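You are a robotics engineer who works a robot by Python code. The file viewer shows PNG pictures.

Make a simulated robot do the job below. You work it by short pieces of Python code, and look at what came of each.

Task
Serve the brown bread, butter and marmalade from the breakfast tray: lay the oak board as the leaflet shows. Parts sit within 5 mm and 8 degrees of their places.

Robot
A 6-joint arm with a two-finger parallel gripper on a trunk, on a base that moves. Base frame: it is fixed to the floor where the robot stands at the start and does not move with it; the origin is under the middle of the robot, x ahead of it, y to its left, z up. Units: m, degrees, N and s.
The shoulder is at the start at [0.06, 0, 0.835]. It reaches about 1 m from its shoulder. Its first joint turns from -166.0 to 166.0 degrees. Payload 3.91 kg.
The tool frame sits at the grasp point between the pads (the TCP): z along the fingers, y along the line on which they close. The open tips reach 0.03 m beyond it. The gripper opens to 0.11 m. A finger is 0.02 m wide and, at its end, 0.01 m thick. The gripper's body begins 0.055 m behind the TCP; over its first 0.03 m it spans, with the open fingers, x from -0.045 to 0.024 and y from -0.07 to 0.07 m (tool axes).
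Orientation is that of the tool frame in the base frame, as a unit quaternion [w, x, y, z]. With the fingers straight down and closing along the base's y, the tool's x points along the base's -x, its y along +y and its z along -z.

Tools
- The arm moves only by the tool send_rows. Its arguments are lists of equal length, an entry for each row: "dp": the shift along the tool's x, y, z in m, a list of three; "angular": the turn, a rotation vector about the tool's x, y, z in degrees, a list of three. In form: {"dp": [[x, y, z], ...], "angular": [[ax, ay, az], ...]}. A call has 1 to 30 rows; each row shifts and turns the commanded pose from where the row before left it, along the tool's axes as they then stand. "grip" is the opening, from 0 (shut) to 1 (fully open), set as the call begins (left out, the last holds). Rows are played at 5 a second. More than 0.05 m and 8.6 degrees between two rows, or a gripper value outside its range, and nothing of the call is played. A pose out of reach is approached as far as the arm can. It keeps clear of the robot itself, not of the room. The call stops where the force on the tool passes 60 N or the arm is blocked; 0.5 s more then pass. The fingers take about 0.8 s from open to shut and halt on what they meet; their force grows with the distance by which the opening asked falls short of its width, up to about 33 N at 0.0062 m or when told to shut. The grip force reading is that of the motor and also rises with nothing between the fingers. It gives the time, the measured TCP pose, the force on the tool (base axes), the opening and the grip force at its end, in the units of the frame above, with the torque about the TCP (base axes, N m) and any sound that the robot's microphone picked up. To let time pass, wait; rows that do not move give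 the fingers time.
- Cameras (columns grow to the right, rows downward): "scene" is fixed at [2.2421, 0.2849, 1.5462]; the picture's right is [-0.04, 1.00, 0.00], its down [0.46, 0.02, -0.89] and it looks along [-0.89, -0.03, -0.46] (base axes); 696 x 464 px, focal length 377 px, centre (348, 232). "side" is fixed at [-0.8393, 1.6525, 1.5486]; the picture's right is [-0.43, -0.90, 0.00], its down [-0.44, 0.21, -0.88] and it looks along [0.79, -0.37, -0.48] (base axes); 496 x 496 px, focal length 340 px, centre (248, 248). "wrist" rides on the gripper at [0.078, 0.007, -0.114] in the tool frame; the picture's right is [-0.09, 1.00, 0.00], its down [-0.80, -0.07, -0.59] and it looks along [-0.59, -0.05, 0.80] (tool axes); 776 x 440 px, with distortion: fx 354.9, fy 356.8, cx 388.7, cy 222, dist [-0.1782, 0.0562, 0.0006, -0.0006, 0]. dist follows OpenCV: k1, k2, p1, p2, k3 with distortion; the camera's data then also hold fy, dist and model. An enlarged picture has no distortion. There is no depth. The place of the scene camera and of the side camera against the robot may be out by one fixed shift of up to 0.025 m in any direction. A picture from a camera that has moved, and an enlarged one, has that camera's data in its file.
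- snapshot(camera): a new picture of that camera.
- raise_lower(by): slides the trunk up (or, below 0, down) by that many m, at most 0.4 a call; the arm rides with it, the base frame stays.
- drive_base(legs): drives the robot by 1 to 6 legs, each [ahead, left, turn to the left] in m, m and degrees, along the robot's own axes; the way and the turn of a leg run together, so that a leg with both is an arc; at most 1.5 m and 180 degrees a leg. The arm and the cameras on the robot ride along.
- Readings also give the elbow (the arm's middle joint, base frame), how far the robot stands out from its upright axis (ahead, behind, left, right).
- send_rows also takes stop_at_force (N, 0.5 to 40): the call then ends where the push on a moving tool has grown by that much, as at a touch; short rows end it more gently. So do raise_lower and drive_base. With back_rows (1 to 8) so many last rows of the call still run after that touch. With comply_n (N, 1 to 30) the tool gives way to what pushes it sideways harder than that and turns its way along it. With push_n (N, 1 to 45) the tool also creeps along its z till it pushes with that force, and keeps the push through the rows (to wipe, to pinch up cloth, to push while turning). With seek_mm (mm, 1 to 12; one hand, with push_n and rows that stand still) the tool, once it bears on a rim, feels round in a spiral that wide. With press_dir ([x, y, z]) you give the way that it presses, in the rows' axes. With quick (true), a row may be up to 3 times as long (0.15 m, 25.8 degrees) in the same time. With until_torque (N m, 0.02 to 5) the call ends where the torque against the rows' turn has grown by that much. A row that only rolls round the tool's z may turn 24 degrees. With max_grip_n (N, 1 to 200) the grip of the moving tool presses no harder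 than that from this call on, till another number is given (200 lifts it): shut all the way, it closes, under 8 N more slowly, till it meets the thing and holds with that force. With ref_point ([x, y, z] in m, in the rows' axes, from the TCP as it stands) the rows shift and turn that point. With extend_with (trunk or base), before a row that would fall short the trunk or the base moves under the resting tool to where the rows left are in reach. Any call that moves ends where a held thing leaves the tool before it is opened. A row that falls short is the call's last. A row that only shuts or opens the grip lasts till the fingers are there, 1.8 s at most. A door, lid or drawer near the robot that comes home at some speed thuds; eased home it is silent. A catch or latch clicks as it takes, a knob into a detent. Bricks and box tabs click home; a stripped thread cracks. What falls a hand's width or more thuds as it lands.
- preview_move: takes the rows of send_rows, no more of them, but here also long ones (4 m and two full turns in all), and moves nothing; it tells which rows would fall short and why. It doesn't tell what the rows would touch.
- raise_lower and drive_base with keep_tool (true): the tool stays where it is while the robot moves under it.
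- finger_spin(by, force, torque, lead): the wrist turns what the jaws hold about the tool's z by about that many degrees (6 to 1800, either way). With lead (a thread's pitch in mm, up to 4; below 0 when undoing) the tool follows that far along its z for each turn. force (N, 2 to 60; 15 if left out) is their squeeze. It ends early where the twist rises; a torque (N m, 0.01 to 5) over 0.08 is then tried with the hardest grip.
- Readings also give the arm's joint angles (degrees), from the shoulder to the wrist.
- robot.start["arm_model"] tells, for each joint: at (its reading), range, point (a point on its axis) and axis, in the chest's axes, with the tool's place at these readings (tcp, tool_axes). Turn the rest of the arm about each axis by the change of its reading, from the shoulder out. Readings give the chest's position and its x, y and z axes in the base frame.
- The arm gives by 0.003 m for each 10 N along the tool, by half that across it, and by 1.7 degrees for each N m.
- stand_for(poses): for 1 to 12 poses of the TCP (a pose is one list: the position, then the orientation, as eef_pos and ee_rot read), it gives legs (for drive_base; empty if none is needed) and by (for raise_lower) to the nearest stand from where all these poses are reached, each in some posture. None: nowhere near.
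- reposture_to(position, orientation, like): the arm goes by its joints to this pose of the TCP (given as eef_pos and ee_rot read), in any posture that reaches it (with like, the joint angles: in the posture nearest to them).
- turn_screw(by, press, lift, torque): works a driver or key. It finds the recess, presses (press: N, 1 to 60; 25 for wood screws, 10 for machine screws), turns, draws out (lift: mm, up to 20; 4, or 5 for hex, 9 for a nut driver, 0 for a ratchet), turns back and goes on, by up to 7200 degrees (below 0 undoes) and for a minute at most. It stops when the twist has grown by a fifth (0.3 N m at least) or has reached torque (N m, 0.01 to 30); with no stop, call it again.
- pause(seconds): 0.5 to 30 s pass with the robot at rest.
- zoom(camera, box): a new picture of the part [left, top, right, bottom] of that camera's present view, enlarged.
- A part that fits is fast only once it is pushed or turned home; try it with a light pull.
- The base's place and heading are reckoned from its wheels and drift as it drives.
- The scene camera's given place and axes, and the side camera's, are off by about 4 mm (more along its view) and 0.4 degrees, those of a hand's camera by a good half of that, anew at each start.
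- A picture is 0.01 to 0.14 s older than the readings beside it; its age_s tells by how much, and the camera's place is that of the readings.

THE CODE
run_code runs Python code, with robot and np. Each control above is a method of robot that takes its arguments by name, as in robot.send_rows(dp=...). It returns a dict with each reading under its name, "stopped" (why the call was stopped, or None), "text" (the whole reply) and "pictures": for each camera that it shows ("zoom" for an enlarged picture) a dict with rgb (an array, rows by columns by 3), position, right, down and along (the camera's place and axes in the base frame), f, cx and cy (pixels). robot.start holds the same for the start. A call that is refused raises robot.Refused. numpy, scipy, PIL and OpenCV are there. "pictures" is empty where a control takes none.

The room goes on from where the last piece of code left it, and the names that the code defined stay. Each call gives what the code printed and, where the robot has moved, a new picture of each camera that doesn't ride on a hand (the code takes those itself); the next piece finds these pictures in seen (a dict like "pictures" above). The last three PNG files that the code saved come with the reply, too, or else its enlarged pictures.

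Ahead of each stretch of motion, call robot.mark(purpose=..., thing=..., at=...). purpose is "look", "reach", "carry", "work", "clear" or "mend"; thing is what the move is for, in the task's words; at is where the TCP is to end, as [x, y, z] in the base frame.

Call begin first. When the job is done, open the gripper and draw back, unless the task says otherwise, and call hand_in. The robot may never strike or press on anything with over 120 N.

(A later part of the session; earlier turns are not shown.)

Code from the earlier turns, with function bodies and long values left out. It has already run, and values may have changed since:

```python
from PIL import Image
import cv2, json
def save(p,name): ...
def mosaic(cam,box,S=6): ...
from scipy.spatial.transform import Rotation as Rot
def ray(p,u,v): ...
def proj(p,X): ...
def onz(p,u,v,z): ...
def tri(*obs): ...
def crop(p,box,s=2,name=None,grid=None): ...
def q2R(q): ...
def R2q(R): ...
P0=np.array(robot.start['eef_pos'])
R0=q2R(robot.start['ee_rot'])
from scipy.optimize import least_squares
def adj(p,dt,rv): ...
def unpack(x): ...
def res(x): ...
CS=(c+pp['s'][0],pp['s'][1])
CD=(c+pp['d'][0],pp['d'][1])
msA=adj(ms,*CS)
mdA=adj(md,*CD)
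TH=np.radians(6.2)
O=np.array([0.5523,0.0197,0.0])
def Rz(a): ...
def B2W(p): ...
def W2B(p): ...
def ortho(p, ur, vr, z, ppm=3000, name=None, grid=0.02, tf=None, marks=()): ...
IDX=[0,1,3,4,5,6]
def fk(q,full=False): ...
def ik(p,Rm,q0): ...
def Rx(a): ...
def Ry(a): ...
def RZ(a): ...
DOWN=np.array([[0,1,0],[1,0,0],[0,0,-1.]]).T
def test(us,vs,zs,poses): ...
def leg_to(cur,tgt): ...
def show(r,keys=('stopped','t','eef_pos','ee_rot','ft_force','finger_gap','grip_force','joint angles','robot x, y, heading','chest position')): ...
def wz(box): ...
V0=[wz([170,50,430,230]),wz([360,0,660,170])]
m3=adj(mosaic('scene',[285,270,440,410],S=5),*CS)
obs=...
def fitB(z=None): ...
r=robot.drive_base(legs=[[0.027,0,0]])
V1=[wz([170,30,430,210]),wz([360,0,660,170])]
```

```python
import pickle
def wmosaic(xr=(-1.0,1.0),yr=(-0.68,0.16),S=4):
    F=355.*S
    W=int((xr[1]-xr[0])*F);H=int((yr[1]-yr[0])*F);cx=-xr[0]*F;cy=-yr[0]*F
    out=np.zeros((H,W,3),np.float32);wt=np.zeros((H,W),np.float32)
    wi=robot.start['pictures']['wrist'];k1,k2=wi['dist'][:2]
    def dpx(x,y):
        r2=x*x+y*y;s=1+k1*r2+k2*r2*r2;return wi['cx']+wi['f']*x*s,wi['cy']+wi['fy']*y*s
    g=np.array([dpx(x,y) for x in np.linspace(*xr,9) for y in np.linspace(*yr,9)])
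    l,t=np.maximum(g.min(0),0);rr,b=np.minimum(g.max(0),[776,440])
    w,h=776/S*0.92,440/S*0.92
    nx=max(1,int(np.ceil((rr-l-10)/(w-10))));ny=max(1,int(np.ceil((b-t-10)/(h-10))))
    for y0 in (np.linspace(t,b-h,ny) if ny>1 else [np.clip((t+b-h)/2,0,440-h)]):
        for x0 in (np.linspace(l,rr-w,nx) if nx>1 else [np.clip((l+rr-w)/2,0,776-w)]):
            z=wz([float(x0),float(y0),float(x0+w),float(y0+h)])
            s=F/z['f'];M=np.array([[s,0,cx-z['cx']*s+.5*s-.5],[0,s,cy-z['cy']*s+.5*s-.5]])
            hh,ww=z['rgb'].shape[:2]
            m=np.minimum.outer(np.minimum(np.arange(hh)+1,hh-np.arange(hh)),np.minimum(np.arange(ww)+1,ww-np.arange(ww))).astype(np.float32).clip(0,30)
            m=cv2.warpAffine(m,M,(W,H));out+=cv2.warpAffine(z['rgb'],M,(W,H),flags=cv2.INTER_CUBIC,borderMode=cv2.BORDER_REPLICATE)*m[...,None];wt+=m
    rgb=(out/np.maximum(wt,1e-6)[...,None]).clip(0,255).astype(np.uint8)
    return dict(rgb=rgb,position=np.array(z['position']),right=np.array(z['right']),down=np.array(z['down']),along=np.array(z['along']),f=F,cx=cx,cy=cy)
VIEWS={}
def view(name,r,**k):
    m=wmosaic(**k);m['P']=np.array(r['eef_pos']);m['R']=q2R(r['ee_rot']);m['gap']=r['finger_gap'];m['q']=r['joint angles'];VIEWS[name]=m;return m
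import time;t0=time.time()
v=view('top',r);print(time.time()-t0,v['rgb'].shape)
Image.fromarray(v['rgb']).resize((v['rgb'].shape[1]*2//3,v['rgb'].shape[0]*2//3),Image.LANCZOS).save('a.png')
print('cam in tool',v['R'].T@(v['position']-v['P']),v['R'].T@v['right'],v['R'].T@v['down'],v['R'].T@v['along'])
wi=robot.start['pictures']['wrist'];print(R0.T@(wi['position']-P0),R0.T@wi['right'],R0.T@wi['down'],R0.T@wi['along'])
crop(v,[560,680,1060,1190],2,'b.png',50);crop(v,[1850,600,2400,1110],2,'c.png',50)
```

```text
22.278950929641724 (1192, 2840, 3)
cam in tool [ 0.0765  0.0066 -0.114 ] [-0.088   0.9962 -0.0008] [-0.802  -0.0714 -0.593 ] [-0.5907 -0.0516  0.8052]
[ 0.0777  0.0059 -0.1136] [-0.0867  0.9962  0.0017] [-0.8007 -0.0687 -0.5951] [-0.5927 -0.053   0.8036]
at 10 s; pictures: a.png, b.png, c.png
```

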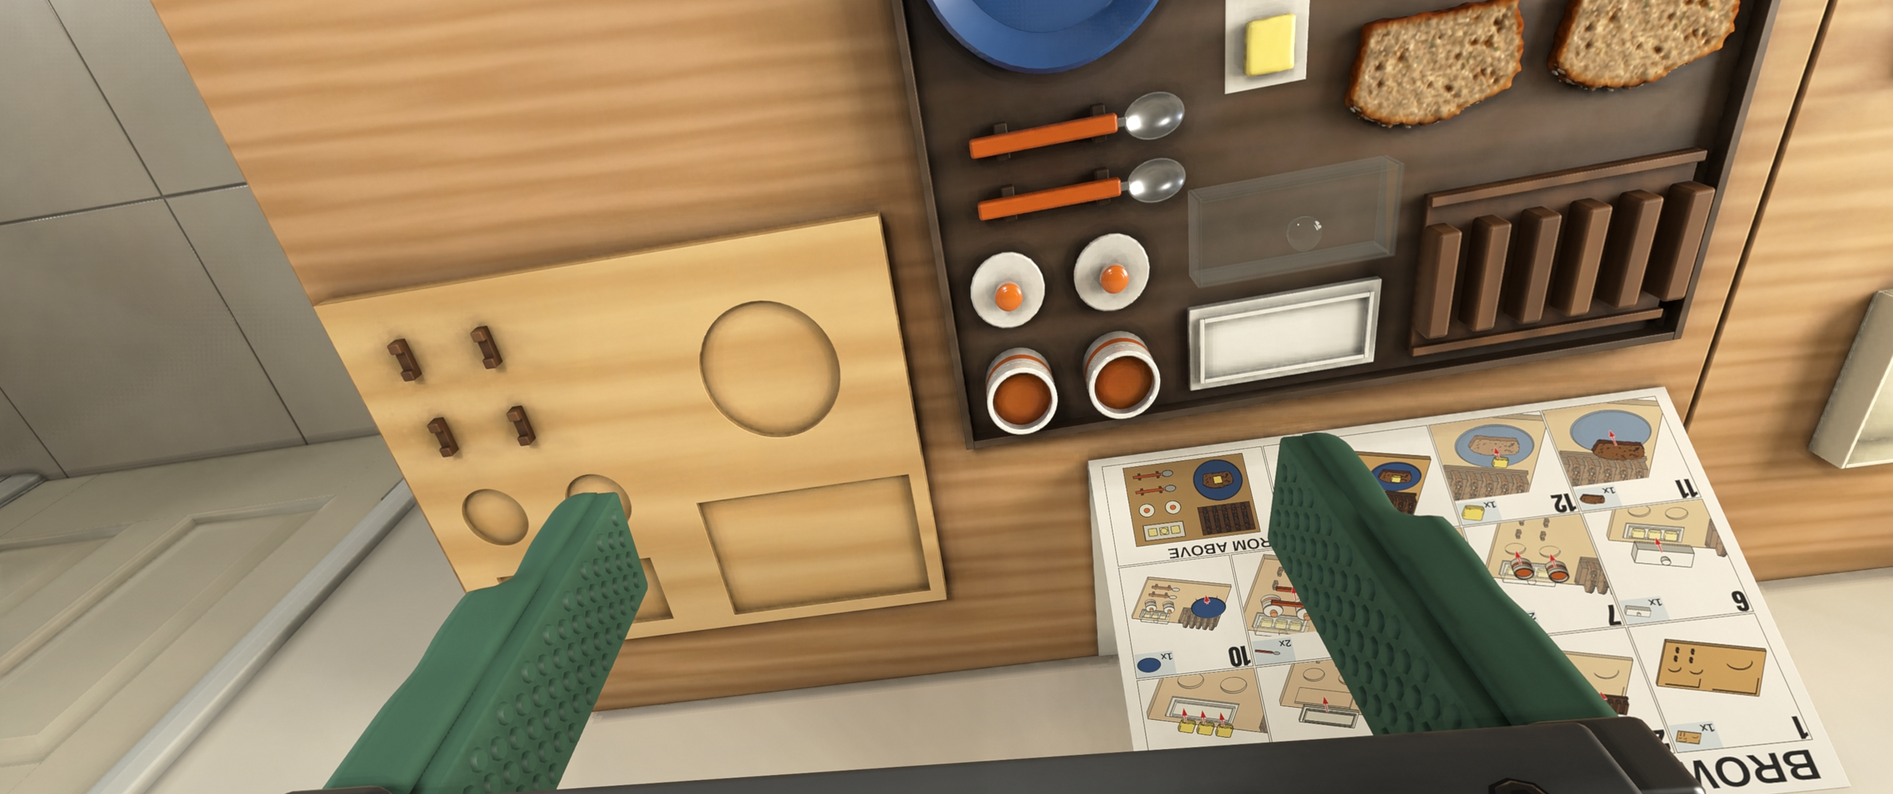

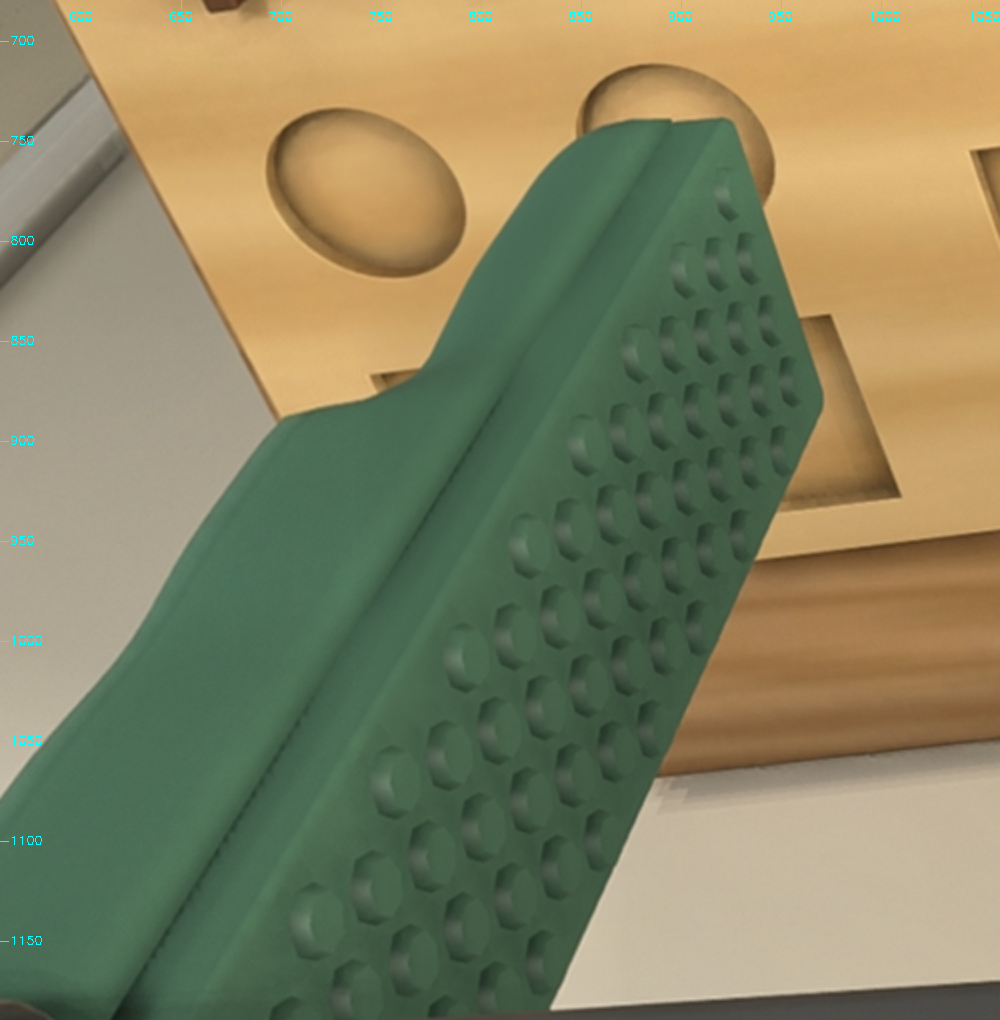

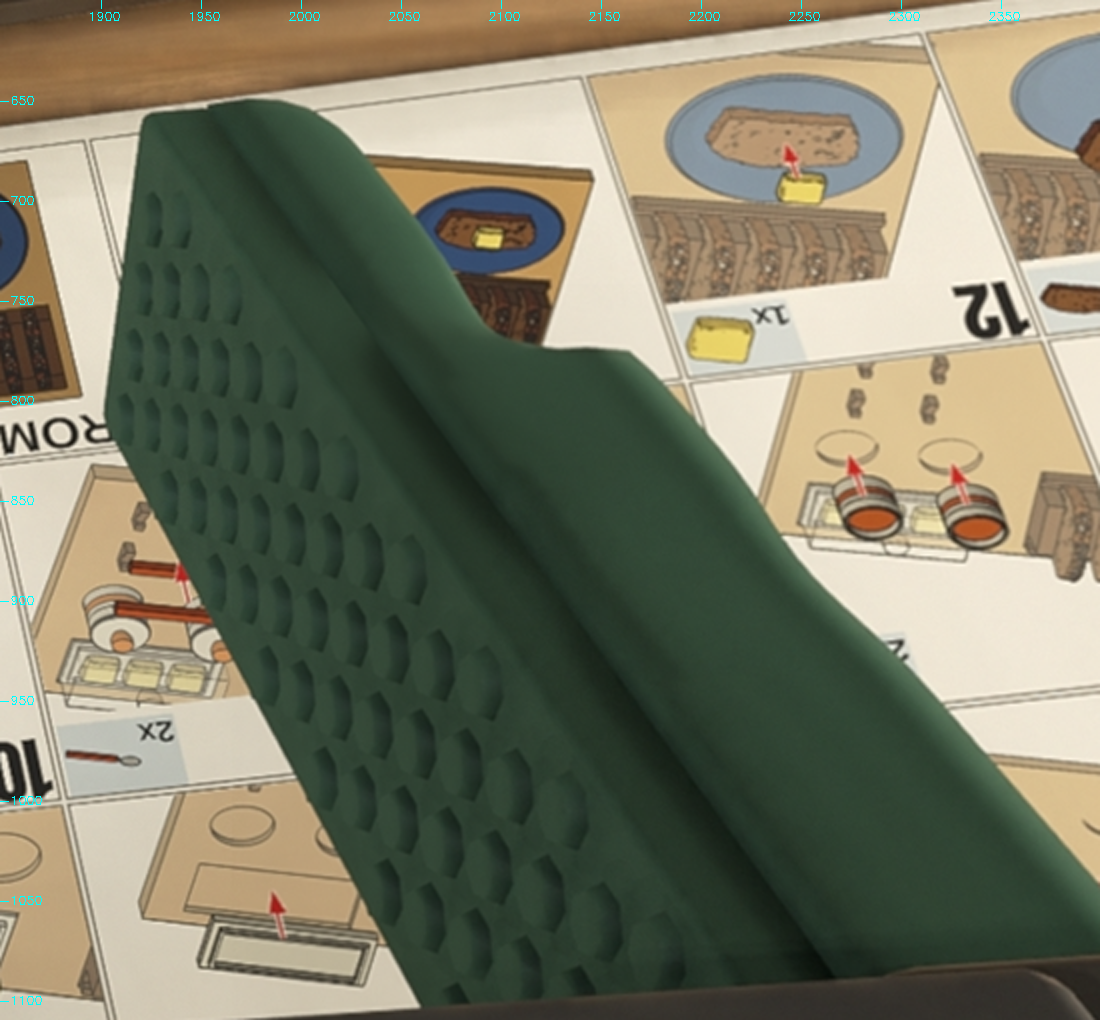

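```python
a5=np.radians(5);tl=np.radians(36.45)
CT0=np.array([0.078,0.0068,-0.114])
CR0=np.array([[-np.sin(a5),np.cos(a5),0],[-np.cos(tl)*np.cos(a5),-np.cos(tl)*np.sin(a5),-np.sin(tl)],[-np.sin(tl)*np.cos(a5),-np.sin(tl)*np.sin(a5),np.cos(tl)]]).T
print(CR0.T)
def toolcam(ct,cr,m): return dict(position=ct,right=cr[:,0],down=cr[:,1],along=cr[:,2],f=m['f'],cx=m['cx'],cy=m['cy'])
tc=toolcam(CT0,CR0,v)
fo=np.array([(926,738),(972.5,881),(1921.5,657.5),(1902,810)])
fp=np.array([(0.01,-0.0551,0.03),(-0.01,-0.0551,0.03),(0.01,0.0551,0.03),(-0.01,0.0551,0.03)])
print(proj(tc,fp),proj(tc,fp)-fo)
for o_ in fo: print(onz(tc,*o_,0.03))
for o_,y in (((836,1184),-0.0551),((2061,1103),0.0551)):
    o,d=ray(tc,*o_);print(o+d*(y-o[1])/d[1])
```

```text
[[-0.0872  0.9962  0.    ]
 [-0.8013 -0.0701 -0.5941]
 [-0.5919 -0.0518  0.8044]]
[[ 923.0961  727.3509]
 [ 971.9345  876.8231]
 [1919.6939  647.0649]
 [1898.8989  807.4389]] [[ -2.9039 -10.6491]
 [ -0.5655  -4.1769]
 [ -1.8061 -10.4351]
 [ -3.1011  -2.5611]]
[ 0.0087 -0.0552  0.03  ]
[-0.0106 -0.0552  0.03  ]
[0.0088 0.0554 0.03  ]
[-0.0104  0.0555  0.03  ]
[-0.011  -0.0551 -0.0205]
[-0.0095  0.0551 -0.0218]
at 10 s; pictures: none, as the robot has not moved
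```

```python
def camB(p,O_,TH_):
    q=dict(p);Rm=Rz(TH_)
    q['position']=(np.array(p['position'])-O_)@Rm
    for k in('right','down','along'): q[k]=np.array(p[k])@Rm
    return q
O1,TH1=O.copy(),TH
sB=camB(msA,O1,TH1);dB=camB(mdA,O1,TH1)
k=1.5
obs=[((315,303),(0.014,-0.264)),((880,213),(0.401,-0.263)),((946,600),(0.401,-0.562)),((697,504),(0.224,-0.445)),((909,475),(0.391,-0.445)),((930,591),(0.391,-0.551)),((735,614),(0.224,-0.551))]
def f(x): return np.concatenate([proj(camB(v,np.array([x[0],x[1],0]),x[2]),[b[0],b[1],0.8695])[0]-np.array(a)*k for a,b in obs])
s=least_squares(f,[0.538,0.005,0.117]);print(s.x,s.fun)
O=np.array([s.x[0],s.x[1],0]);TH=s.x[2]
ident=lambda p:p
def orthoB(p,*a,**k): return ortho(p,*a,tf=ident,**k)
vB=camB(v,O,TH)
orthoB(vB,(0.41,0.96),(-0.46,-0.17),0.8705,name='a.png');orthoB(vB,(0,0.42),(-0.58,-0.24),0.8695,name='b.png')
crop(v,[2080,200,2600,560],3,'c.png',50);
```

```text
[0.5399 0.0074 0.1116] [ 1.8238  0.7617 -1.4228  3.5806 -0.972   0.0596 -1.4258 -3.7152  1.7976 -1.8582  2.0649 -0.891  -1.9552 -0.181 ]
at 10 s; pictures: a.png, b.png, c.png
```

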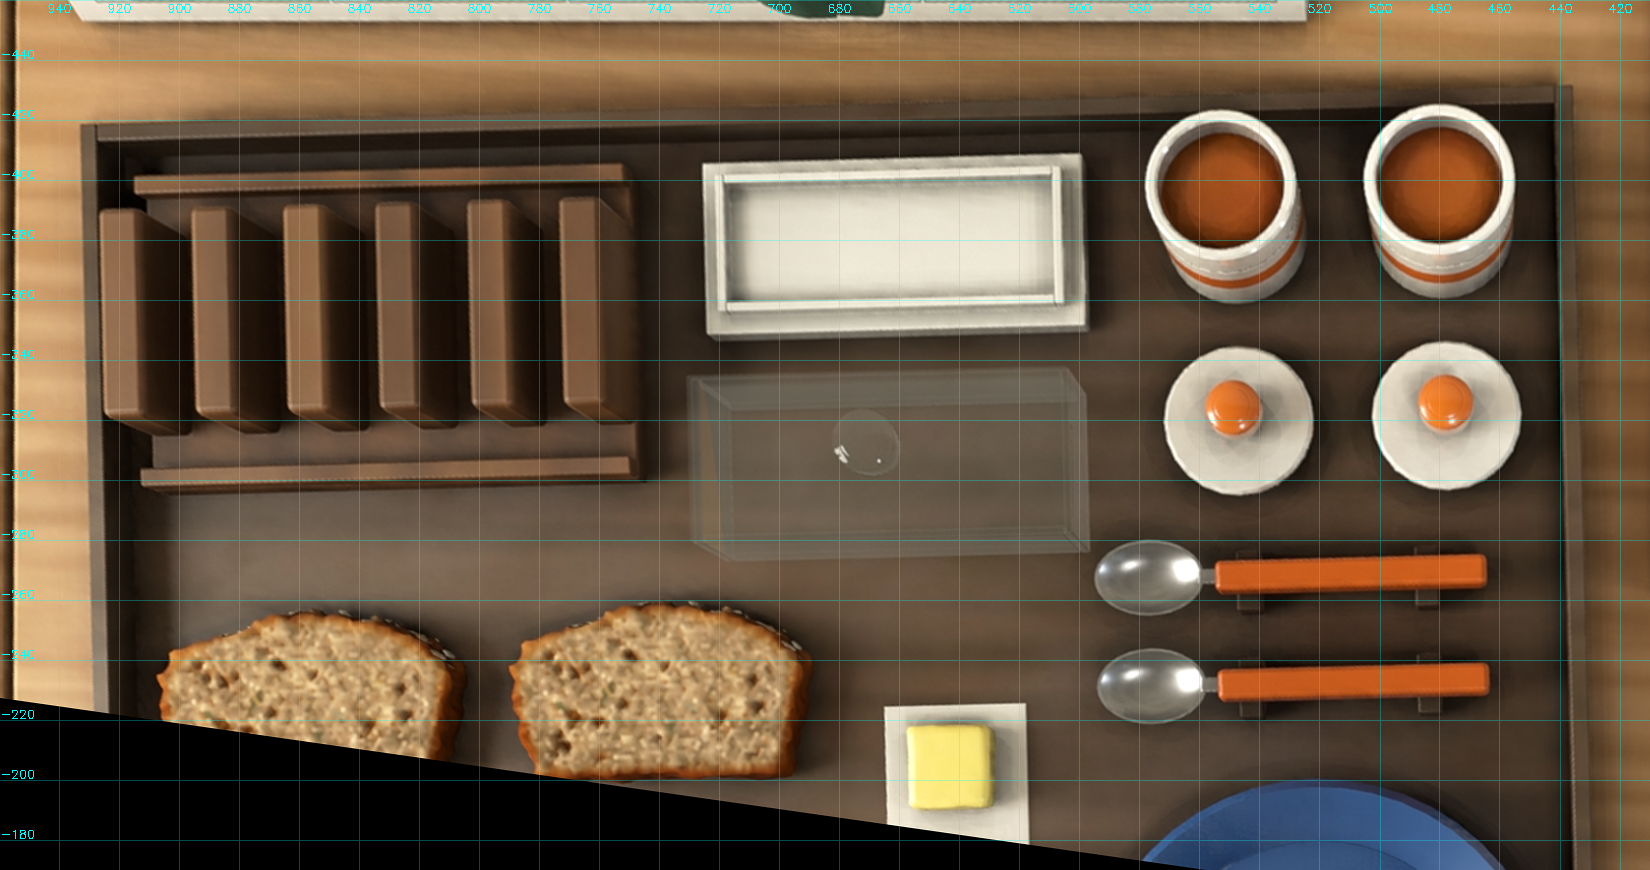

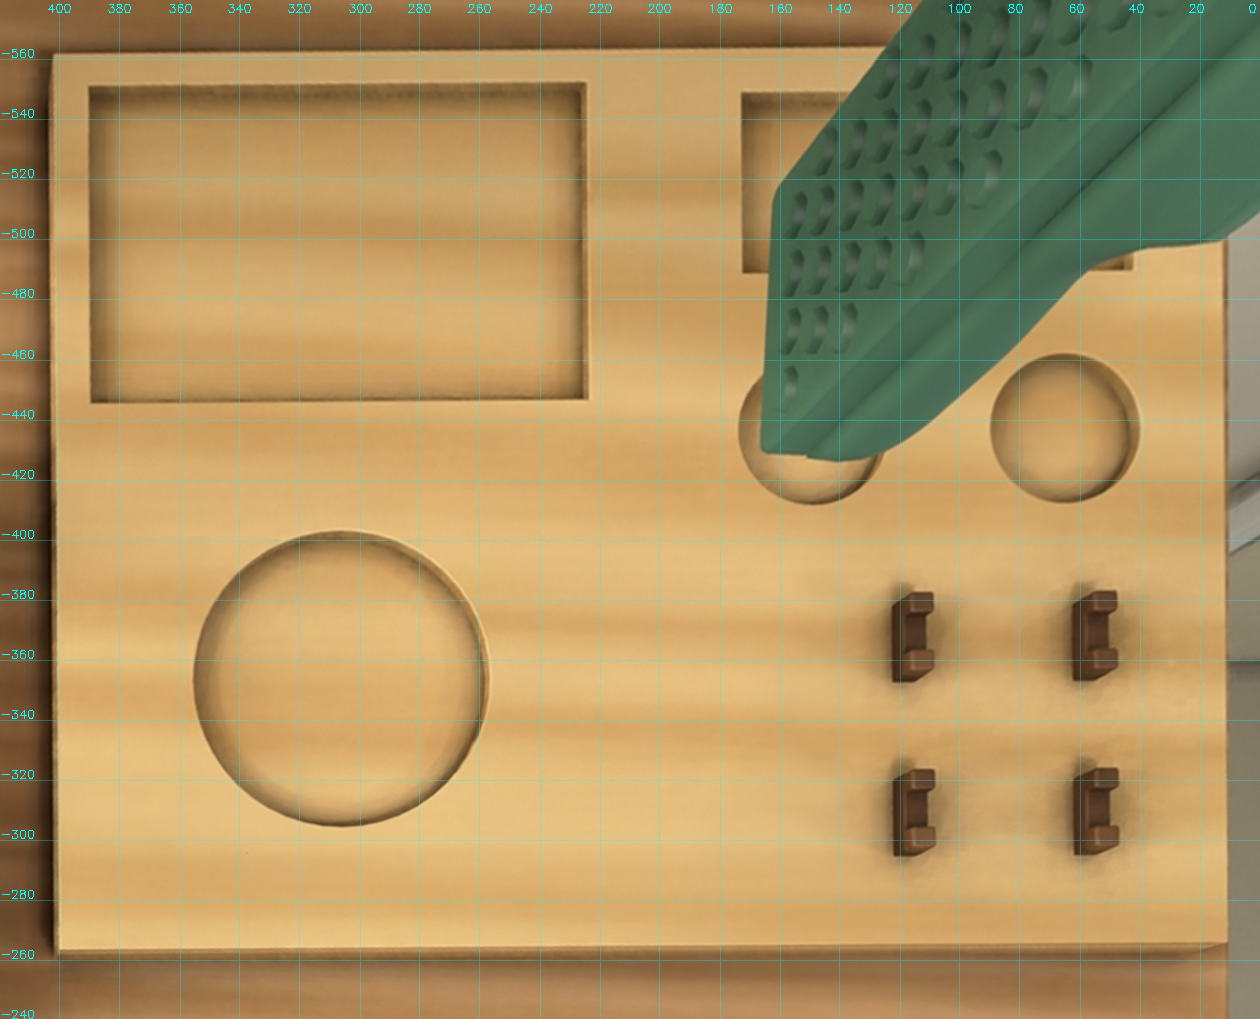

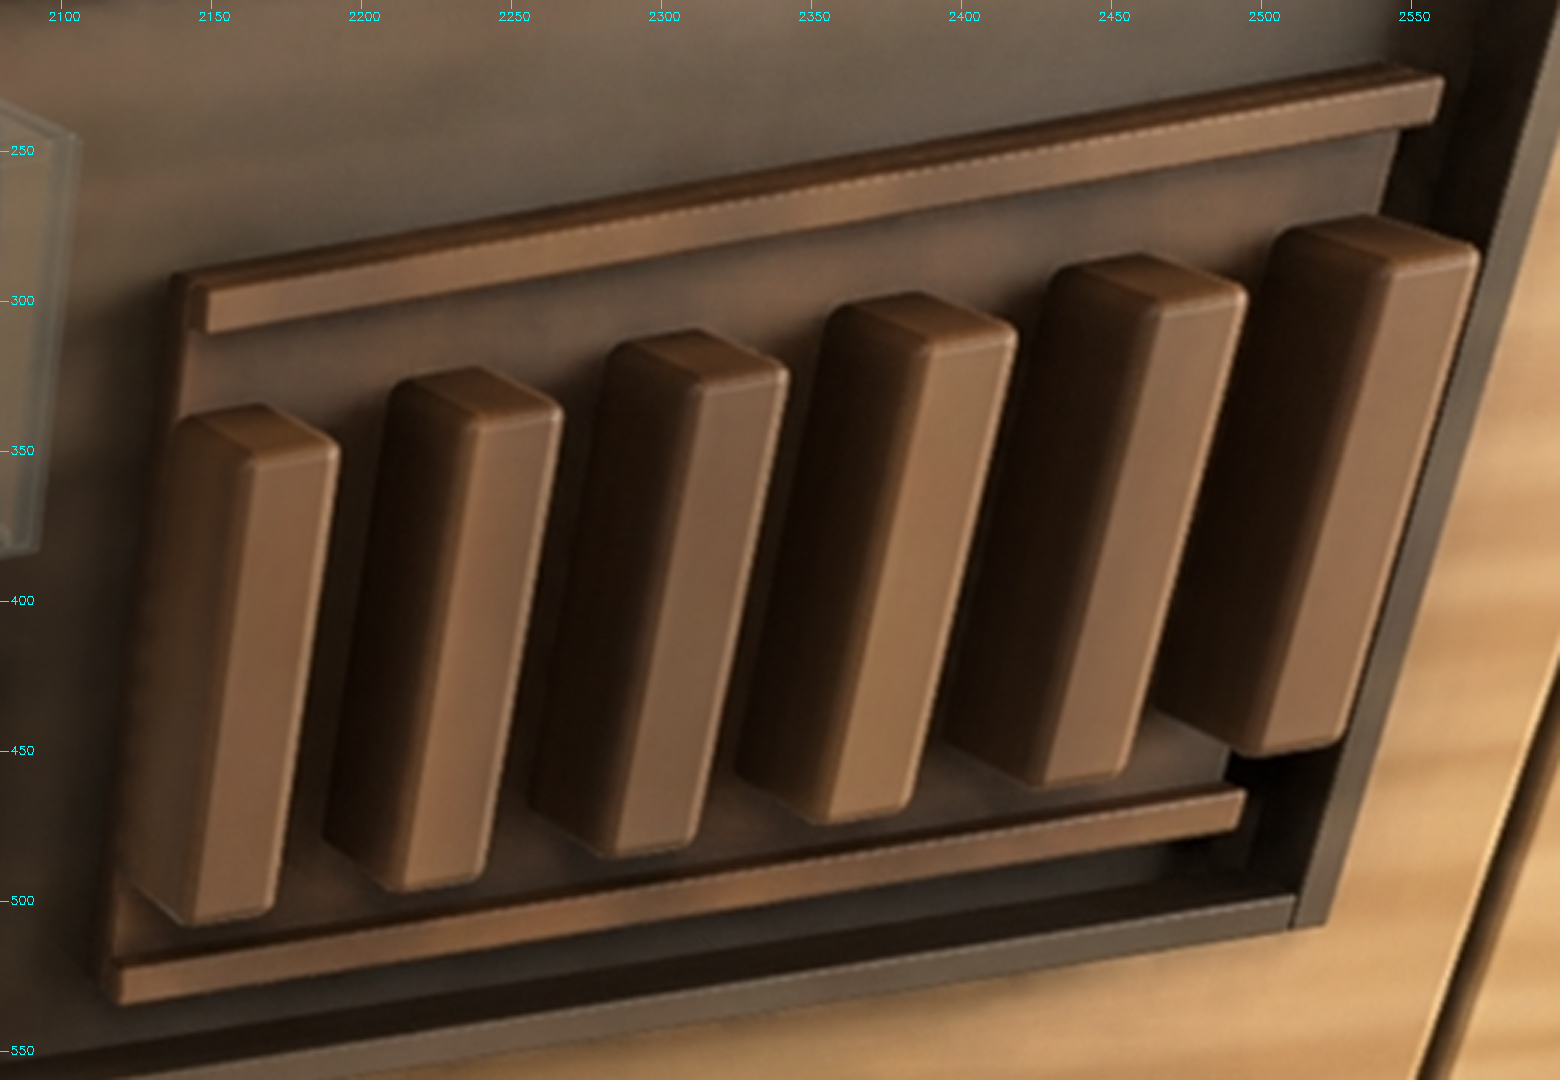

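```python
from scipy.spatial.transform import Slerp
def orth(Rm): return Rot.from_matrix(Rm).as_matrix()
def meas(r): return W2B(r['eef_pos']),Rz(TH).T@q2R(r['ee_rot'])
def campose(m):
    Rc=orth(np.array([m['right'],m['down'],m['along']]).T);Rt=Rc@CR0.T
    return W2B(np.array(m['position'])-Rt@CT0),Rz(TH).T@Rt
class S: pass
S.P,S.R=campose(v);S.log=[]
print(meas(r)[0],S.P)
def tipP(tip,Rm): return np.array(tip,float)-0.03*Rm[:,2]
def plan(wps,v=0.04,w=7.0,blend=0.04,ramp=2.5,start=None):
    P=[(start or (S.P,S.R))]+[(np.array(a[0],float),orth(a[1])) for a in wps]
    bl=[0]+[(a[2] if len(a)>2 else blend) for a in wps]
    def lerp(a,b,t): return a[0]+(b[0]-a[0])*t, a[1]@Rot.from_rotvec(Rot.from_matrix(a[1].T@b[1]).as_rotvec()*t).as_matrix()
    def dist(a,b): return np.linalg.norm(a[0]-b[0]),np.degrees(Rot.from_matrix(a[1].T@b[1]).magnitude())
    L=[max(dist(P[i],P[i+1])[0],dist(P[i],P[i+1])[1]*v/w,1e-9) for i in range(len(P)-1)]
    D=[P[0]];cur=P[0]
    for i in range(1,len(P)):
        if i<len(P)-1:
            fa=min(bl[i]/L[i-1],0.5 if i>1 else 0.9);fb=min(bl[i]/L[i],0.5 if i<len(P)-2 else 0.9)
            A=lerp(P[i],P[i-1],fa);Bq=lerp(P[i],P[i+1],fb)
        else: A=P[i]
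        D+=[lerp(cur,A,t) for t in np.linspace(0,1,41)[1:]]
        if i<len(P)-1:
            D+=[lerp(lerp(A,P[i],t),lerp(P[i],Bq,t),t) for t in np.linspace(0,1,21)[1:]];cur=Bq
    ds=np.array([np.hypot(dist(D[i],D[i+1])[0]/v,0.0) for i in range(len(D)-1)]);dw=np.array([dist(D[i],D[i+1])[1]/w for i in range(len(D)-1)])
    s=np.r_[0,np.cumsum(np.maximum(np.maximum(ds,dw),1e-9))];T=s[-1]
    n=1
    while True:
        k=np.arange(n)+0.5;sp=np.minimum(1,np.minimum(k,n-k)/ramp)
        if sp.sum()>=T: break
        n+=1
    ss=np.cumsum(sp)/sp.sum()*T;out=[]
    for x in ss:
        i=min(np.searchsorted(s,x)-1,len(D)-2);i=max(i,0);out.append(lerp(D[i],D[i+1],np.clip((x-s[i])/(s[i+1]-s[i]),0,1)))
    out[-1]=P[-1];return out
def rows(poses,start=None):
    p,Rm=start or (S.P,S.R);dp=[];an=[]
    for a,b in poses:
        dp.append([float(x) for x in Rm.T@(a-p)]);an.append([float(x) for x in np.degrees(Rot.from_matrix(Rm.T@b).as_rotvec())]);p,Rm=a,b
    return dp,an
def chest(r): 
    return W2B(r['chest position']),Rz(TH).T@orth(np.array(r['chest axes']).T)
def check(poses,step=3):
    c,Rc=chest(S.r);q=np.array(S.r['joint angles'])[IDX];Q=[];E=[]
    for a,b in list(poses[::step])+[poses[-1]]:
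        q,e=ik(Rc.T@(a-c),Rc.T@b,q);Q.append(q);E.append(e)
    Q=np.array(Q);print('rows',len(poses),'min',Q.min(0).round(),'max',Q.max(0).round(),'end',Q[-1].round(),'err',round(max(E),1));return max(E)
def rep(r):
    p,Rm=meas(r)
    print('t',r['t'],'stop',r['stopped'],'| tip',((p+0.03*Rm[:,2])*1000).round(1),'meas-cmd mm',((p-S.P)*1000).round(1),'deg',np.degrees(Rot.from_matrix(Rm@S.R.T).as_rotvec()).round(2),'F',(np.array(r['ft_force'])@Rz(TH)).round(1),'T',(np.array(r['ft_torque'])@Rz(TH)).round(2),'gap',r['finger_gap'],'gf',r['grip_force'],'chest z',r['chest position'][2])
    known=('t:','eef_pos','ee_rot','ft_','finger_gap','grip_force','joint angles','elbow','trunk travel','robot x','stands out','chest')
    ex=[l for l in r['text'].split('\n') if l and not l.startswith(known)]
    if ex: print('   ',ex)
def run(poses,gap=None,**kw):
    dp,an=rows(poses)
    if gap is not None: kw['grip']=float(np.clip(gap/0.11,0,1))
    n=len(dp);m=int(np.ceil(n/30));cuts=[round(i*n/m) for i in range(m+1)]
    for a,b in zip(cuts[:-1],cuts[1:]):
        r=robot.send_rows(dp=dp[a:b],angular=an[a:b],**kw);S.r=r
        S.P,S.R=poses[b-1]
        S.log.append((S.P,S.R,meas(r),r['stopped']))
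        rep(r)
        if r['stopped']: S.P,S.R=meas(r);break
    return r
def go(wps,gap=None,kw={},**k): return run(plan(wps,**k),gap,**kw)
def mark(purpose,thing,P): robot.mark(purpose=purpose,thing=thing,at=[round(float(a),4) for a in B2W(P)])
S.r=r
Rr=RZ(1.5)@Rx(-14)@DOWN
pre=tipP((0.8315,-0.340,0.935),Rr)
ps=plan([(pre+[-0.02,0.015,0.07],Rr),(pre,Rr)],v=0.045);check(ps)
dp,an=rows(ps);print(robot.preview_move(dp=dp,angular=an)['text'])
mark('reach','bread rack',tipP((0.8315,-0.352,0.872),Rr))
r=run(ps,gap=0.05)
v1=view('rackpre',r);print(campose(v1)[0]-S.P,np.degrees(Rot.from_matrix(campose(v1)[1]@S.R.T).as_rotvec()))
def small(m,name,s=2/3): Image.fromarray(m['rgb']).resize((int(m['rgb'].shape[1]*s),int(m['rgb'].shape[0]*s)),Image.LANCZOS).save(name)
small(v1,'a.png')
```

```text
[ 0.4537 -0.208   1.4065] [ 0.4535 -0.2093  1.4064]
rows 16 min [-55.  21.  30. -11.  69.  32.] max [-32.  72.  55.  -0. 112.  53.] end [-55.  72.  30. -11.  69.  53.] err 0.0
every row is in reach
t 14.4 stop None | tip [ 832.2 -336.8  938.2] meas-cmd mm [0.6 3.2 3.2] deg [-0.01 -0.19 -0.11] F [ 0.3 -0.8  0.7] T [ 0.02 -0.   -0.03] gap 0.0506 gf 0.1 chest z 1.0968
    ["joints allow a turn about the tool's z of: [110.0, -220.0]"]
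[0.0007 0.0029 0.0031] [-0.1133 -0.1334 -0.1196]
at 14 s; pictures: scene, side, a.png
```

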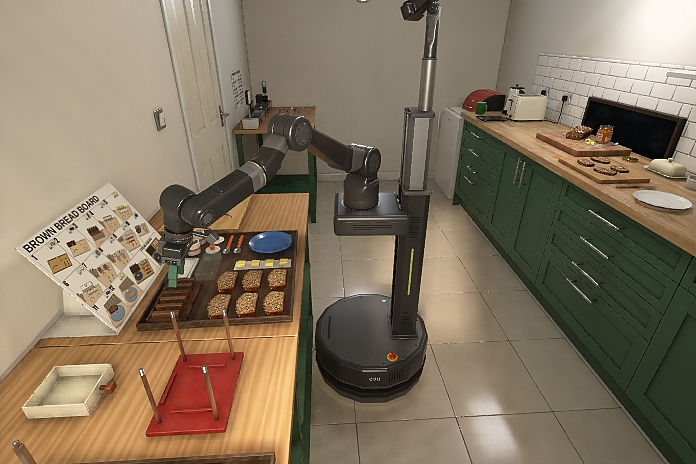

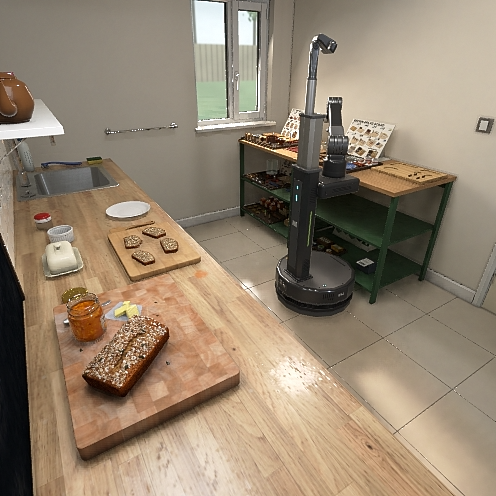

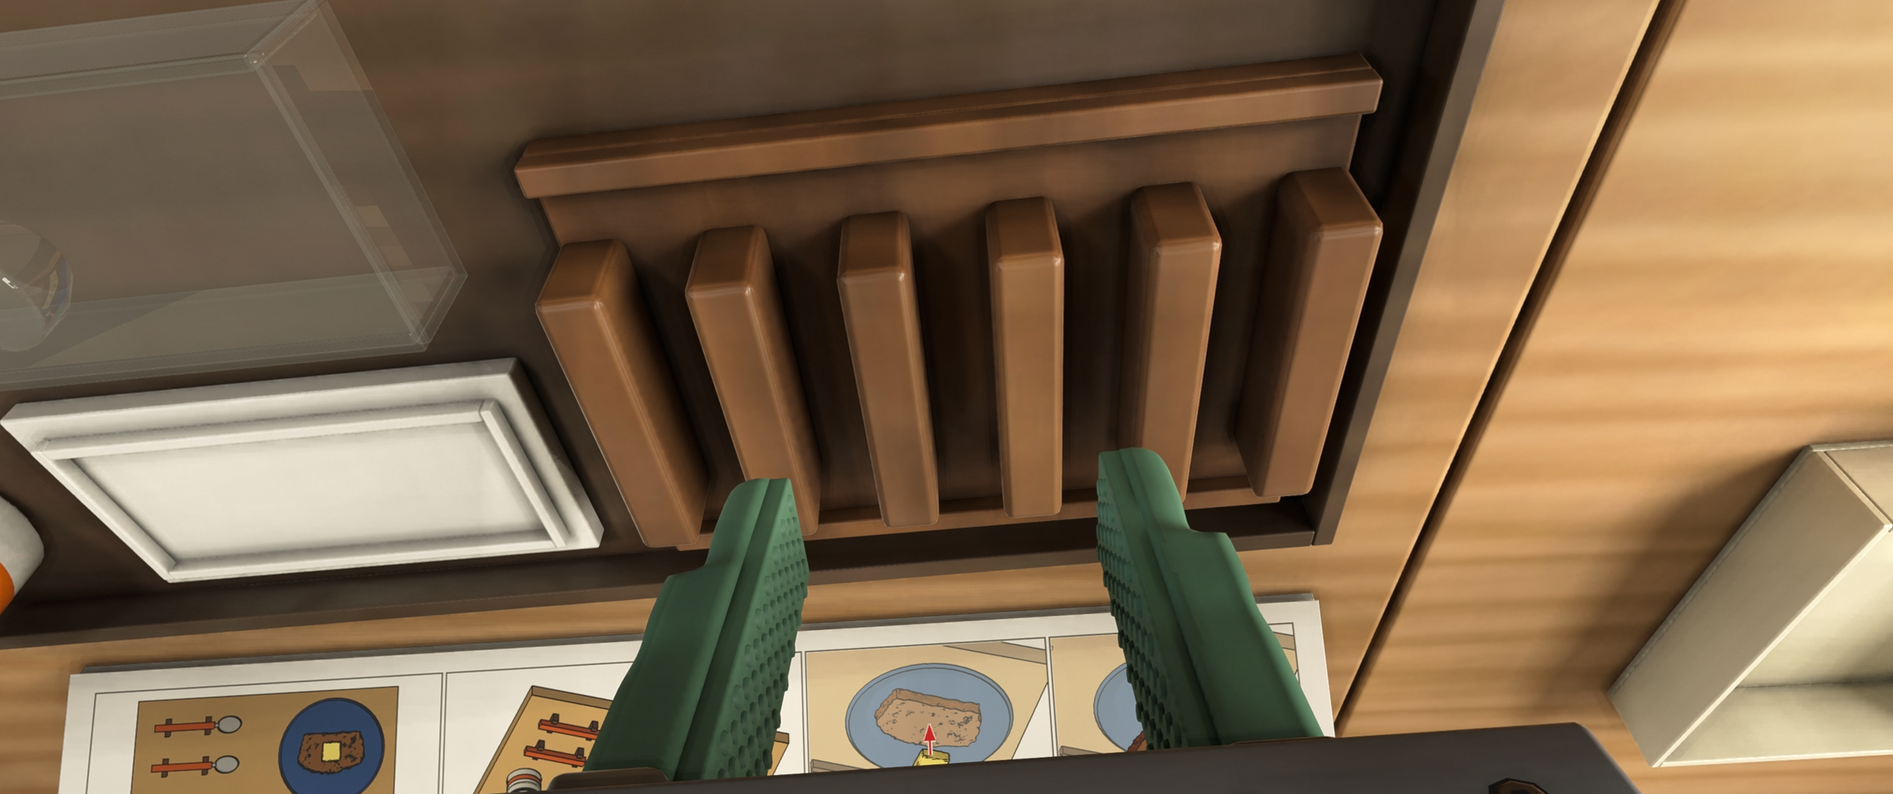

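```python
def opx(p,ur,vr,z,px,py,ppm=3000): return tuple(proj(p,[ur[1]-px/ppm,vr[0]+py/ppm,z])[0])
vB=camB(VIEWS['top'],O,TH);v1B=camB(v1,O,TH)
T_=((0.41,0.96),(-0.46,0));B_=((0,0.42),(-0.58,-0.24))
St=lambda a,b:('s',opx(sB,*T_,0.8705,a,b));Wt=lambda a,b:('top',opx(vB,*T_,0.8705,a,b))
Sb=lambda a,b:('s',opx(sB,*B_,0.8687,a,b));Wb=lambda a,b:('top',opx(vB,*B_,0.8695,a,b))
Rp=lambda a,b:('rackpre',(a*1.5,b*1.5));Sd=lambda a,b:('d',(a,b))
PT={'tray+-':[St(75,122),Wt(81,125),Rp(1332,544)],
'railB-':[St(619,164),Wt(623,164),Rp(679,551)],'railB+':[St(129,176),Wt(134,177),Rp(1280,502)],
'railF-in':[St(628,457),Wt(629,457),Rp(526,197)],'railF-out':[St(629,471),Wt(630,472),Rp(515,169)],'railF+in':[St(135,469),Wt(141,470),Rp(1376,111)],
'div6':[St(219.5,294.5),Wt(121,312.5)],'div1':[St(682,284.5),Wt(581,301.5)],
'dish--':[St(1054,168),Wt(1081,154),Rp(169,581)],'dish++':[Wt(707,333),Rp(510,373)],'dish+-':[Wt(703,164),Rp(600,547)],'dish-+':[Wt(1088,324),Rp(1,421)],
'dishrim--':[St(1045,161),Wt(1059,166)],'dishrim++':[Wt(719,311),Rp(491,402)],
'paper+':[St(808,719),Wt(884,707)],'paper-':[St(951,716),Wt(1026,703)],
'knobA':[St(1504,393),Wt(1445,401),Sd(473,314)],'knobB':[St(1291,398),Wt(1233,407),Sd(429,302)],'potB':[St(1381,160),Wt(1221,184),Sd(466,281)],
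'potA':[('s',(1153,345)),Wt(1439,179),Sd(511,293)],'lidA':[St(1421,421),Wt(1446,415)],'lidB':[St(1212,425),Wt(1238,420)],
'spoonB':[St(1511,566),Wt(1486,570)],'spoonF':[St(1513,674),Wt(1489,678)],
'cover+-':[St(775,364),Wt(687,376),Rp(425,350)],'cover--':[St(1157,353),Wt(1068,368)],'cover++':[St(776,529),Wt(693,542),Rp(255,60)],
'b++':[Sb(57,951),Wb(57,950),Sd(490,347)],'b-+':[Sb(1226,947),Wb(1227,943),Sd(781,433)],'b+-':[Sb(54,56),Wb(53,55),Sd(655,311)],
'r+-':[Sb(85,87),Wb(89,86)],'r--':[Sb(588,85),Wb(587,82)],'r-+':[Sb(589,404),Wb(589,399)],'r++':[Sb(88,406),Wb(90,404)],
'd+-':[Sb(737,97),Wb(741,92)],'d++':[Sb(740,277),Wb(742,273)],'d-+':[Sb(1134,276),Wb(1133,270)],'platerec':[Sb(341,681.5),Wb(341,678)],'potrec':[Sb(1063,433.5),Wb(1065,427.5)]}
PLANE=['b++','b-+','b+-','r+-','r--','r-+','r++','d+-','d++','d-+','platerec','potrec']
def wcam(m,dm=np.zeros(6),dv=np.zeros(6)):
    P,Rm=campose(m);P=P+dv[:3];Rm=Rot.from_rotvec(dv[3:]).as_matrix()@Rm
    Rc=Rm@Rot.from_rotvec(dm[3:]).as_matrix()@CR0
    return dict(rgb=m['rgb'],position=P+Rm@(CT0+dm[:3]),right=Rc[:,0],down=Rc[:,1],along=Rc[:,2],f=m['f'],cx=m['cx'],cy=m['cy'])
def BA(PT,wn):
    names=list(PT);nw=len(wn)
    def cams(x):
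        C={'s':adj(sB,x[6:9],x[9:12]),'d':adj(dB,x[12:15],x[15:18])}
        for i,n in enumerate(wn): C[n]=wcam(VIEWS[n],x[:6],x[18+6*i:24+6*i])
        return C
    n0=18+6*nw;C=cams(np.zeros(n0))
    X0=np.array([tri(*[(C[c],*uv) for c,uv in PT[k]])[0] for k in names])
    def f(x):
        C=cams(x);X=x[n0:].reshape(-1,3)
        r=[x[:3]/0.002,x[3:6]/np.radians(0.25),x[6:9]/0.008,x[9:12]/np.radians(0.5),x[12:15]/0.008,x[15:18]/np.radians(0.5)]
        for i in range(nw): r+=[x[18+6*i:21+6*i]/0.0005,x[21+6*i:24+6*i]/np.radians(0.08)]
        for k,Xi in zip(names,X):
            for c,uv in PT[k]: r.append((proj(C[c],Xi)[0]-uv)/(1.0 if c in('s','top') else 1.5 if c=='d' else 2.5))
        zz=np.array([X[names.index(k),2] for k in PLANE]);r.append((zz-zz.mean())/0.0002)
        tcm=toolcam(CT0+x[:3],Rot.from_rotvec(x[3:6]).as_matrix()@CR0,VIEWS['top']);r.append((proj(tcm,fp)-fo).ravel()/3)
        return np.concatenate(r)
    s=least_squares(f,np.r_[np.zeros(n0),X0.ravel()],loss='soft_l1');x=s.x;C=cams(x);X=dict(zip(names,x[n0:].reshape(-1,3)))
    print('cost',s.cost,'mount',x[:3]*1000,np.degrees(x[3:6]),'scene',x[6:9]*1000,np.degrees(x[9:12]))
    for i,n in enumerate(wn): print(n,x[18+6*i:21+6*i]*1000,np.degrees(x[21+6*i:24+6*i]))
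    return x,C,X
x,C,XB=BA(PT,['top','rackpre'])
for k in XB: print('%-10s'%k,(XB[k]*1000).round(1),[round(float(np.linalg.norm(proj(C[c],XB[k])[0]-uv)),1) for c,uv in PT[k]])
```

```text
cost 26.695165090466126 mount [ 1.0834 -0.4862  0.6447] [-0.1193 -0.1569  0.0164] scene [2.3615 3.5406 2.7113] [-0.0595 -0.0935  0.16  ]
top [0.0755 0.0284 0.0483] [-0.011  -0.0924  0.037 ]
rackpre [-0.0826 -0.0291 -0.0714] [-0.0081  0.0428 -0.0557]
tray+-     [ 937.  -420.4  869.9] [0.4, 0.6, 1.1]
railB-     [ 755.  -406.9  869.9] [0.3, 0.3, 1.5]
railB+     [ 918.8 -402.6  870. ] [0.4, 0.2, 1.1]
railF-in   [ 752.6 -308.6  870.3] [0.1, 0.3, 0.4]
railF-out  [ 752.4 -303.6  870.1] [0.8, 0.5, 2.4]
railF+in   [ 916.4 -304.6  869.7] [0.1, 0.1, 0.2]
div6       [ 910.6 -351.1  887.7] [0.1, 0.1]
div1       [ 760.6 -354.5  887.9] [0.1, 0.1]
dish--     [ 602.9 -411.9  864.7] [5.5, 0.7, 3.6]
dish++     [ 729.2 -352.1  863.6] [0.7, 1.4]
dish+-     [ 730.7 -409.4  864. ] [0.3, 0.7]
dish-+     [ 600.8 -355.7  863.2] [0.4, 0.8]
dishrim--  [ 609.8 -407.8  867.6] [3.2, 1.7]
dishrim++  [ 723.4 -357.4  867.5] [2.4, 3.1]
paper+     [ 671.6 -227.2  856.6] [0.0, 0.0]
paper-     [ 623.1 -228.4  856.7] [0.3, 0.2]
knobA      [ 479.9 -324.2  880.5] [0.1, 0.1, 0.7]
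knobB      [ 549.6 -322.4  880.3] [0.3, 0.2, 0.4]
potB       [ 551.2 -388.5  897.5] [0.1, 0.1, 0.9]
potA       [ 481.3 -389.4  898.5] [0.5, 0.4, 0.5]
lidA       [ 479.9 -323.9  865.6] [0.1, 0.1]
lidB       [ 549.8 -322.4  865.5] [0.1, 0.1]
spoonB     [ 466.4 -270.1  874.5] [0.6, 0.4]
spoonF     [ 465.4 -234.3  874.4] [0.6, 0.3]
cover+-    [ 726.7 -330.6  885.9] [1.1, 0.6, 0.9]
cover--    [ 602.7 -333.6  885.6] [0.6, 0.4]
cover++    [ 725.  -277.   885.2] [1.1, 0.5, 2.3]
b++        [ 402.5 -264.5  867.8] [0.5, 0.3, 1.9]
b-+        [  12.9 -266.6  867.8] [0.3, 0.1, 1.0]
b+-        [ 403.8 -564.   867.9] [0.4, 0.5, 5.5]
r+-        [ 392.1 -553.8  867.8] [0.6, 0.5]
r--        [ 225.6 -554.5  867.8] [0.2, 0.1]
r-+        [ 225.  -448.3  867.8] [0.5, 0.4]
r++        [ 391.6 -447.   867.8] [0.1, 0.0]
d+-        [ 174.4 -551.1  867.8] [0.6, 0.2]
d++        [ 174.  -490.6  867.8] [0.3, 0.1]
d-+        [  43.7 -491.2  867.8] [0.3, 0.2]
platerec   [ 307.8 -355.2  867.8] [0.4, 0.3]
potrec     [  66.5 -438.7  867.8] [0.3, 0.2]
at 14 s; pictures: none, as the robot has not moved
```

```python
DM=x[:6].copy();sB2=C['s'];dB2=C['d'];SC=(x[6:9].copy(),x[9:12].copy());DC=(x[12:15].copy(),x[15:18].copy())
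ZB=0.8678;ZT=0.8555
def cam(name): return wcam(VIEWS[name],DM)
def scene(box,S_=6): return adj(camB(adj(mosaic('scene',box,S_),*CS),O1,TH1),*SC)
def side(box,S_=6): return adj(camB(adj(mosaic('side',box,S_),*CD),O1,TH1),*DC)
def rect(a,b,z,c=(0,0)):
    P=[np.array([c[0]+sx*a/2,c[1]+sy*b/2,z]) for sx,sy in((1,1),(-1,1),(-1,-1),(1,-1))]
    return [(P[i],P[(i+1)%4]) for i in range(4)]   # +v, -u, -v, +u edges
def circ(rad,z,c=(0,0),n=36,a0=0,a1=360):
    A=np.radians(np.linspace(a0,a1,n+1));P=np.stack([c[0]+rad*np.cos(A),c[1]+rad*np.sin(A),np.full(n+1,z)],-1)
    return [(P[i],P[i+1]) for i in range(n)]
def place(segs,t,Rm=np.eye(3)):
    if np.isscalar(Rm): Rm=RZ(Rm)
    return [(Rm@a+t,Rm@b+t) for a,b in segs]
def overlay(c,groups,name,box=None,s=None,pad=60,pts=None,maxw=1700):
    allp=np.concatenate([proj(c,np.array(g).reshape(-1,3)) for g in groups])
    H,W=c['rgb'].shape[:2]
    if box is None: box=[max(0,int(allp[:,0].min())-pad),max(0,int(allp[:,1].min())-pad),min(W,int(allp[:,0].max())+pad),min(H,int(allp[:,1].max())+pad)]
    l,t,r_,b=box;s=s or min(maxw/(r_-l),1000/(b-t),4)
    im=cv2.resize(c['rgb'][t:b,l:r_],None,fx=s,fy=s,interpolation=cv2.INTER_CUBIC).copy()
    for g,col in zip(groups,[(0,255,255),(255,0,255),(0,255,0),(255,255,0),(255,0,0)]):
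        for a,b_ in g:
            q=(proj(c,[a,b_])-[l,t])*s-0.5
            cv2.line(im,tuple(np.round(q[0]*16).astype(int).tolist()),tuple(np.round(q[1]*16).astype(int).tolist()),col,1,cv2.LINE_AA,4)
    if pts is not None:
        for q in (np.array(pts)-[l,t])*s-0.5: cv2.circle(im,(int(round(q[0])),int(round(q[1]))),1,(255,0,0),-1)
    if name: Image.fromarray(im).save(name)
    print('overlay',name,box,round(s,3));return im
from scipy.ndimage import map_coordinates
def efit(c,model,x0,sig,Rs=(10,6,4,3),step=6,verbose=True,mask=None,thr=1.0):
    """fit model(x)->segments to picture edges; sig = prior sigmas"""
    im=cv2.GaussianBlur(c['rgb'].astype(np.float32),(0,0),1.2);H,W=im.shape[:2]
    lg=np.log(im+25)*100
    g=(im[...,1]>im[...,0]*1.18)&(im[...,1]>im[...,2]*1.02)
    g=cv2.dilate(g.astype(np.uint8),np.ones((15,15),np.uint8))>0
    g|=cv2.dilate((c['rgb'].sum(2)==0).astype(np.uint8),np.ones((15,15),np.uint8))>0
    if mask is not None: g|=mask
    x0=np.array(x0,float);x=x0.copy();sig=np.array(sig,float)
    for Rr_ in Rs:
        sg=np.array(model(x));I=[];Tt=[];N=[];Q=[]
        for i,(a,b) in enumerate(sg):
            A,B=proj(c,[a,b]);L=np.linalg.norm(B-A)
            if L<1e-3: continue
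            n=np.array([A[1]-B[1],B[0]-A[0]])/L;k=max(1,int(L/step))
            for t in (np.arange(k)+.5)/k:
                if k>6 and (t*L<8 or (1-t)*L<8): continue
                q=proj(c,a+(b-a)*t)[0]
                if not(Rr_+3<q[0]<W-Rr_-3 and Rr_+3<q[1]<H-Rr_-3) or g[int(q[1]),int(q[0])]: continue
                o=np.arange(-Rr_-1,Rr_+1.01,0.25);pp=q+o[:,None]*n-0.5
                pr=np.stack([map_coordinates(lg[...,j],[pp[:,1],pp[:,0]],order=1) for j in range(3)],-1)
                gr=np.linalg.norm(pr[8:]-pr[:-8],axis=1)/2;oo=o[4:-4];j=np.argmax(gr*np.exp(-0.5*(oo/Rr_)**2*0.6))
                if gr[j]<thr or j in(0,len(gr)-1): continue
                I.append(i);Tt.append(t);N.append(n);Q.append(q+oo[j]*n)
        I=np.array(I);Tt=np.array(Tt)[:,None];N=np.array(N);Q=np.array(Q)
        def f(y):
            sg=np.array(model(x0+y*sig));return np.r_[((proj(c,sg[I,0]*(1-Tt)+sg[I,1]*Tt)-Q)*N).sum(1),y]
        s=least_squares(f,(x-x0)/sig,loss='cauchy',f_scale=1.0);x=x0+s.x*sig
    e=s.fun[:len(I)]
    if verbose: print('fit',x.round(4),'n',len(I),'med',np.median(abs(e)).round(2))
    return x,Q
RL,RW=0.1638,0.1033
def rackm(full=False):
    sg=rect(RL,0.005,0.0145,(0,RW/2-0.0025))+rect(RL,0.005,0.0145,(0,-RW/2+0.0025))
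    for i in range(6): sg+=rect(0.0138,0.067,0.0323,((i-2.5)*0.03,0))
    if full: sg+=rect(RL,RW,0)
    return sg
c1=cam('rackpre')
overlay(c1,[place(rackm(True),[0.8356,-0.3528,ZT],1.45)],'a.png');
def toolB(name):
    P,Rm=campose(VIEWS[name]);return P,Rm
P,Rm=toolB('rackpre');print(P+0.03*Rm[:,2],np.degrees(Rot.from_matrix(Rm@Rr.T).as_rotvec()))
```

```text
overlay a.png [710, 15, 2140, 883] 1.152
[ 0.8322 -0.3371  0.9382] [-0.1133 -0.1334 -0.1196]
at 14 s; pictures: a.png
```

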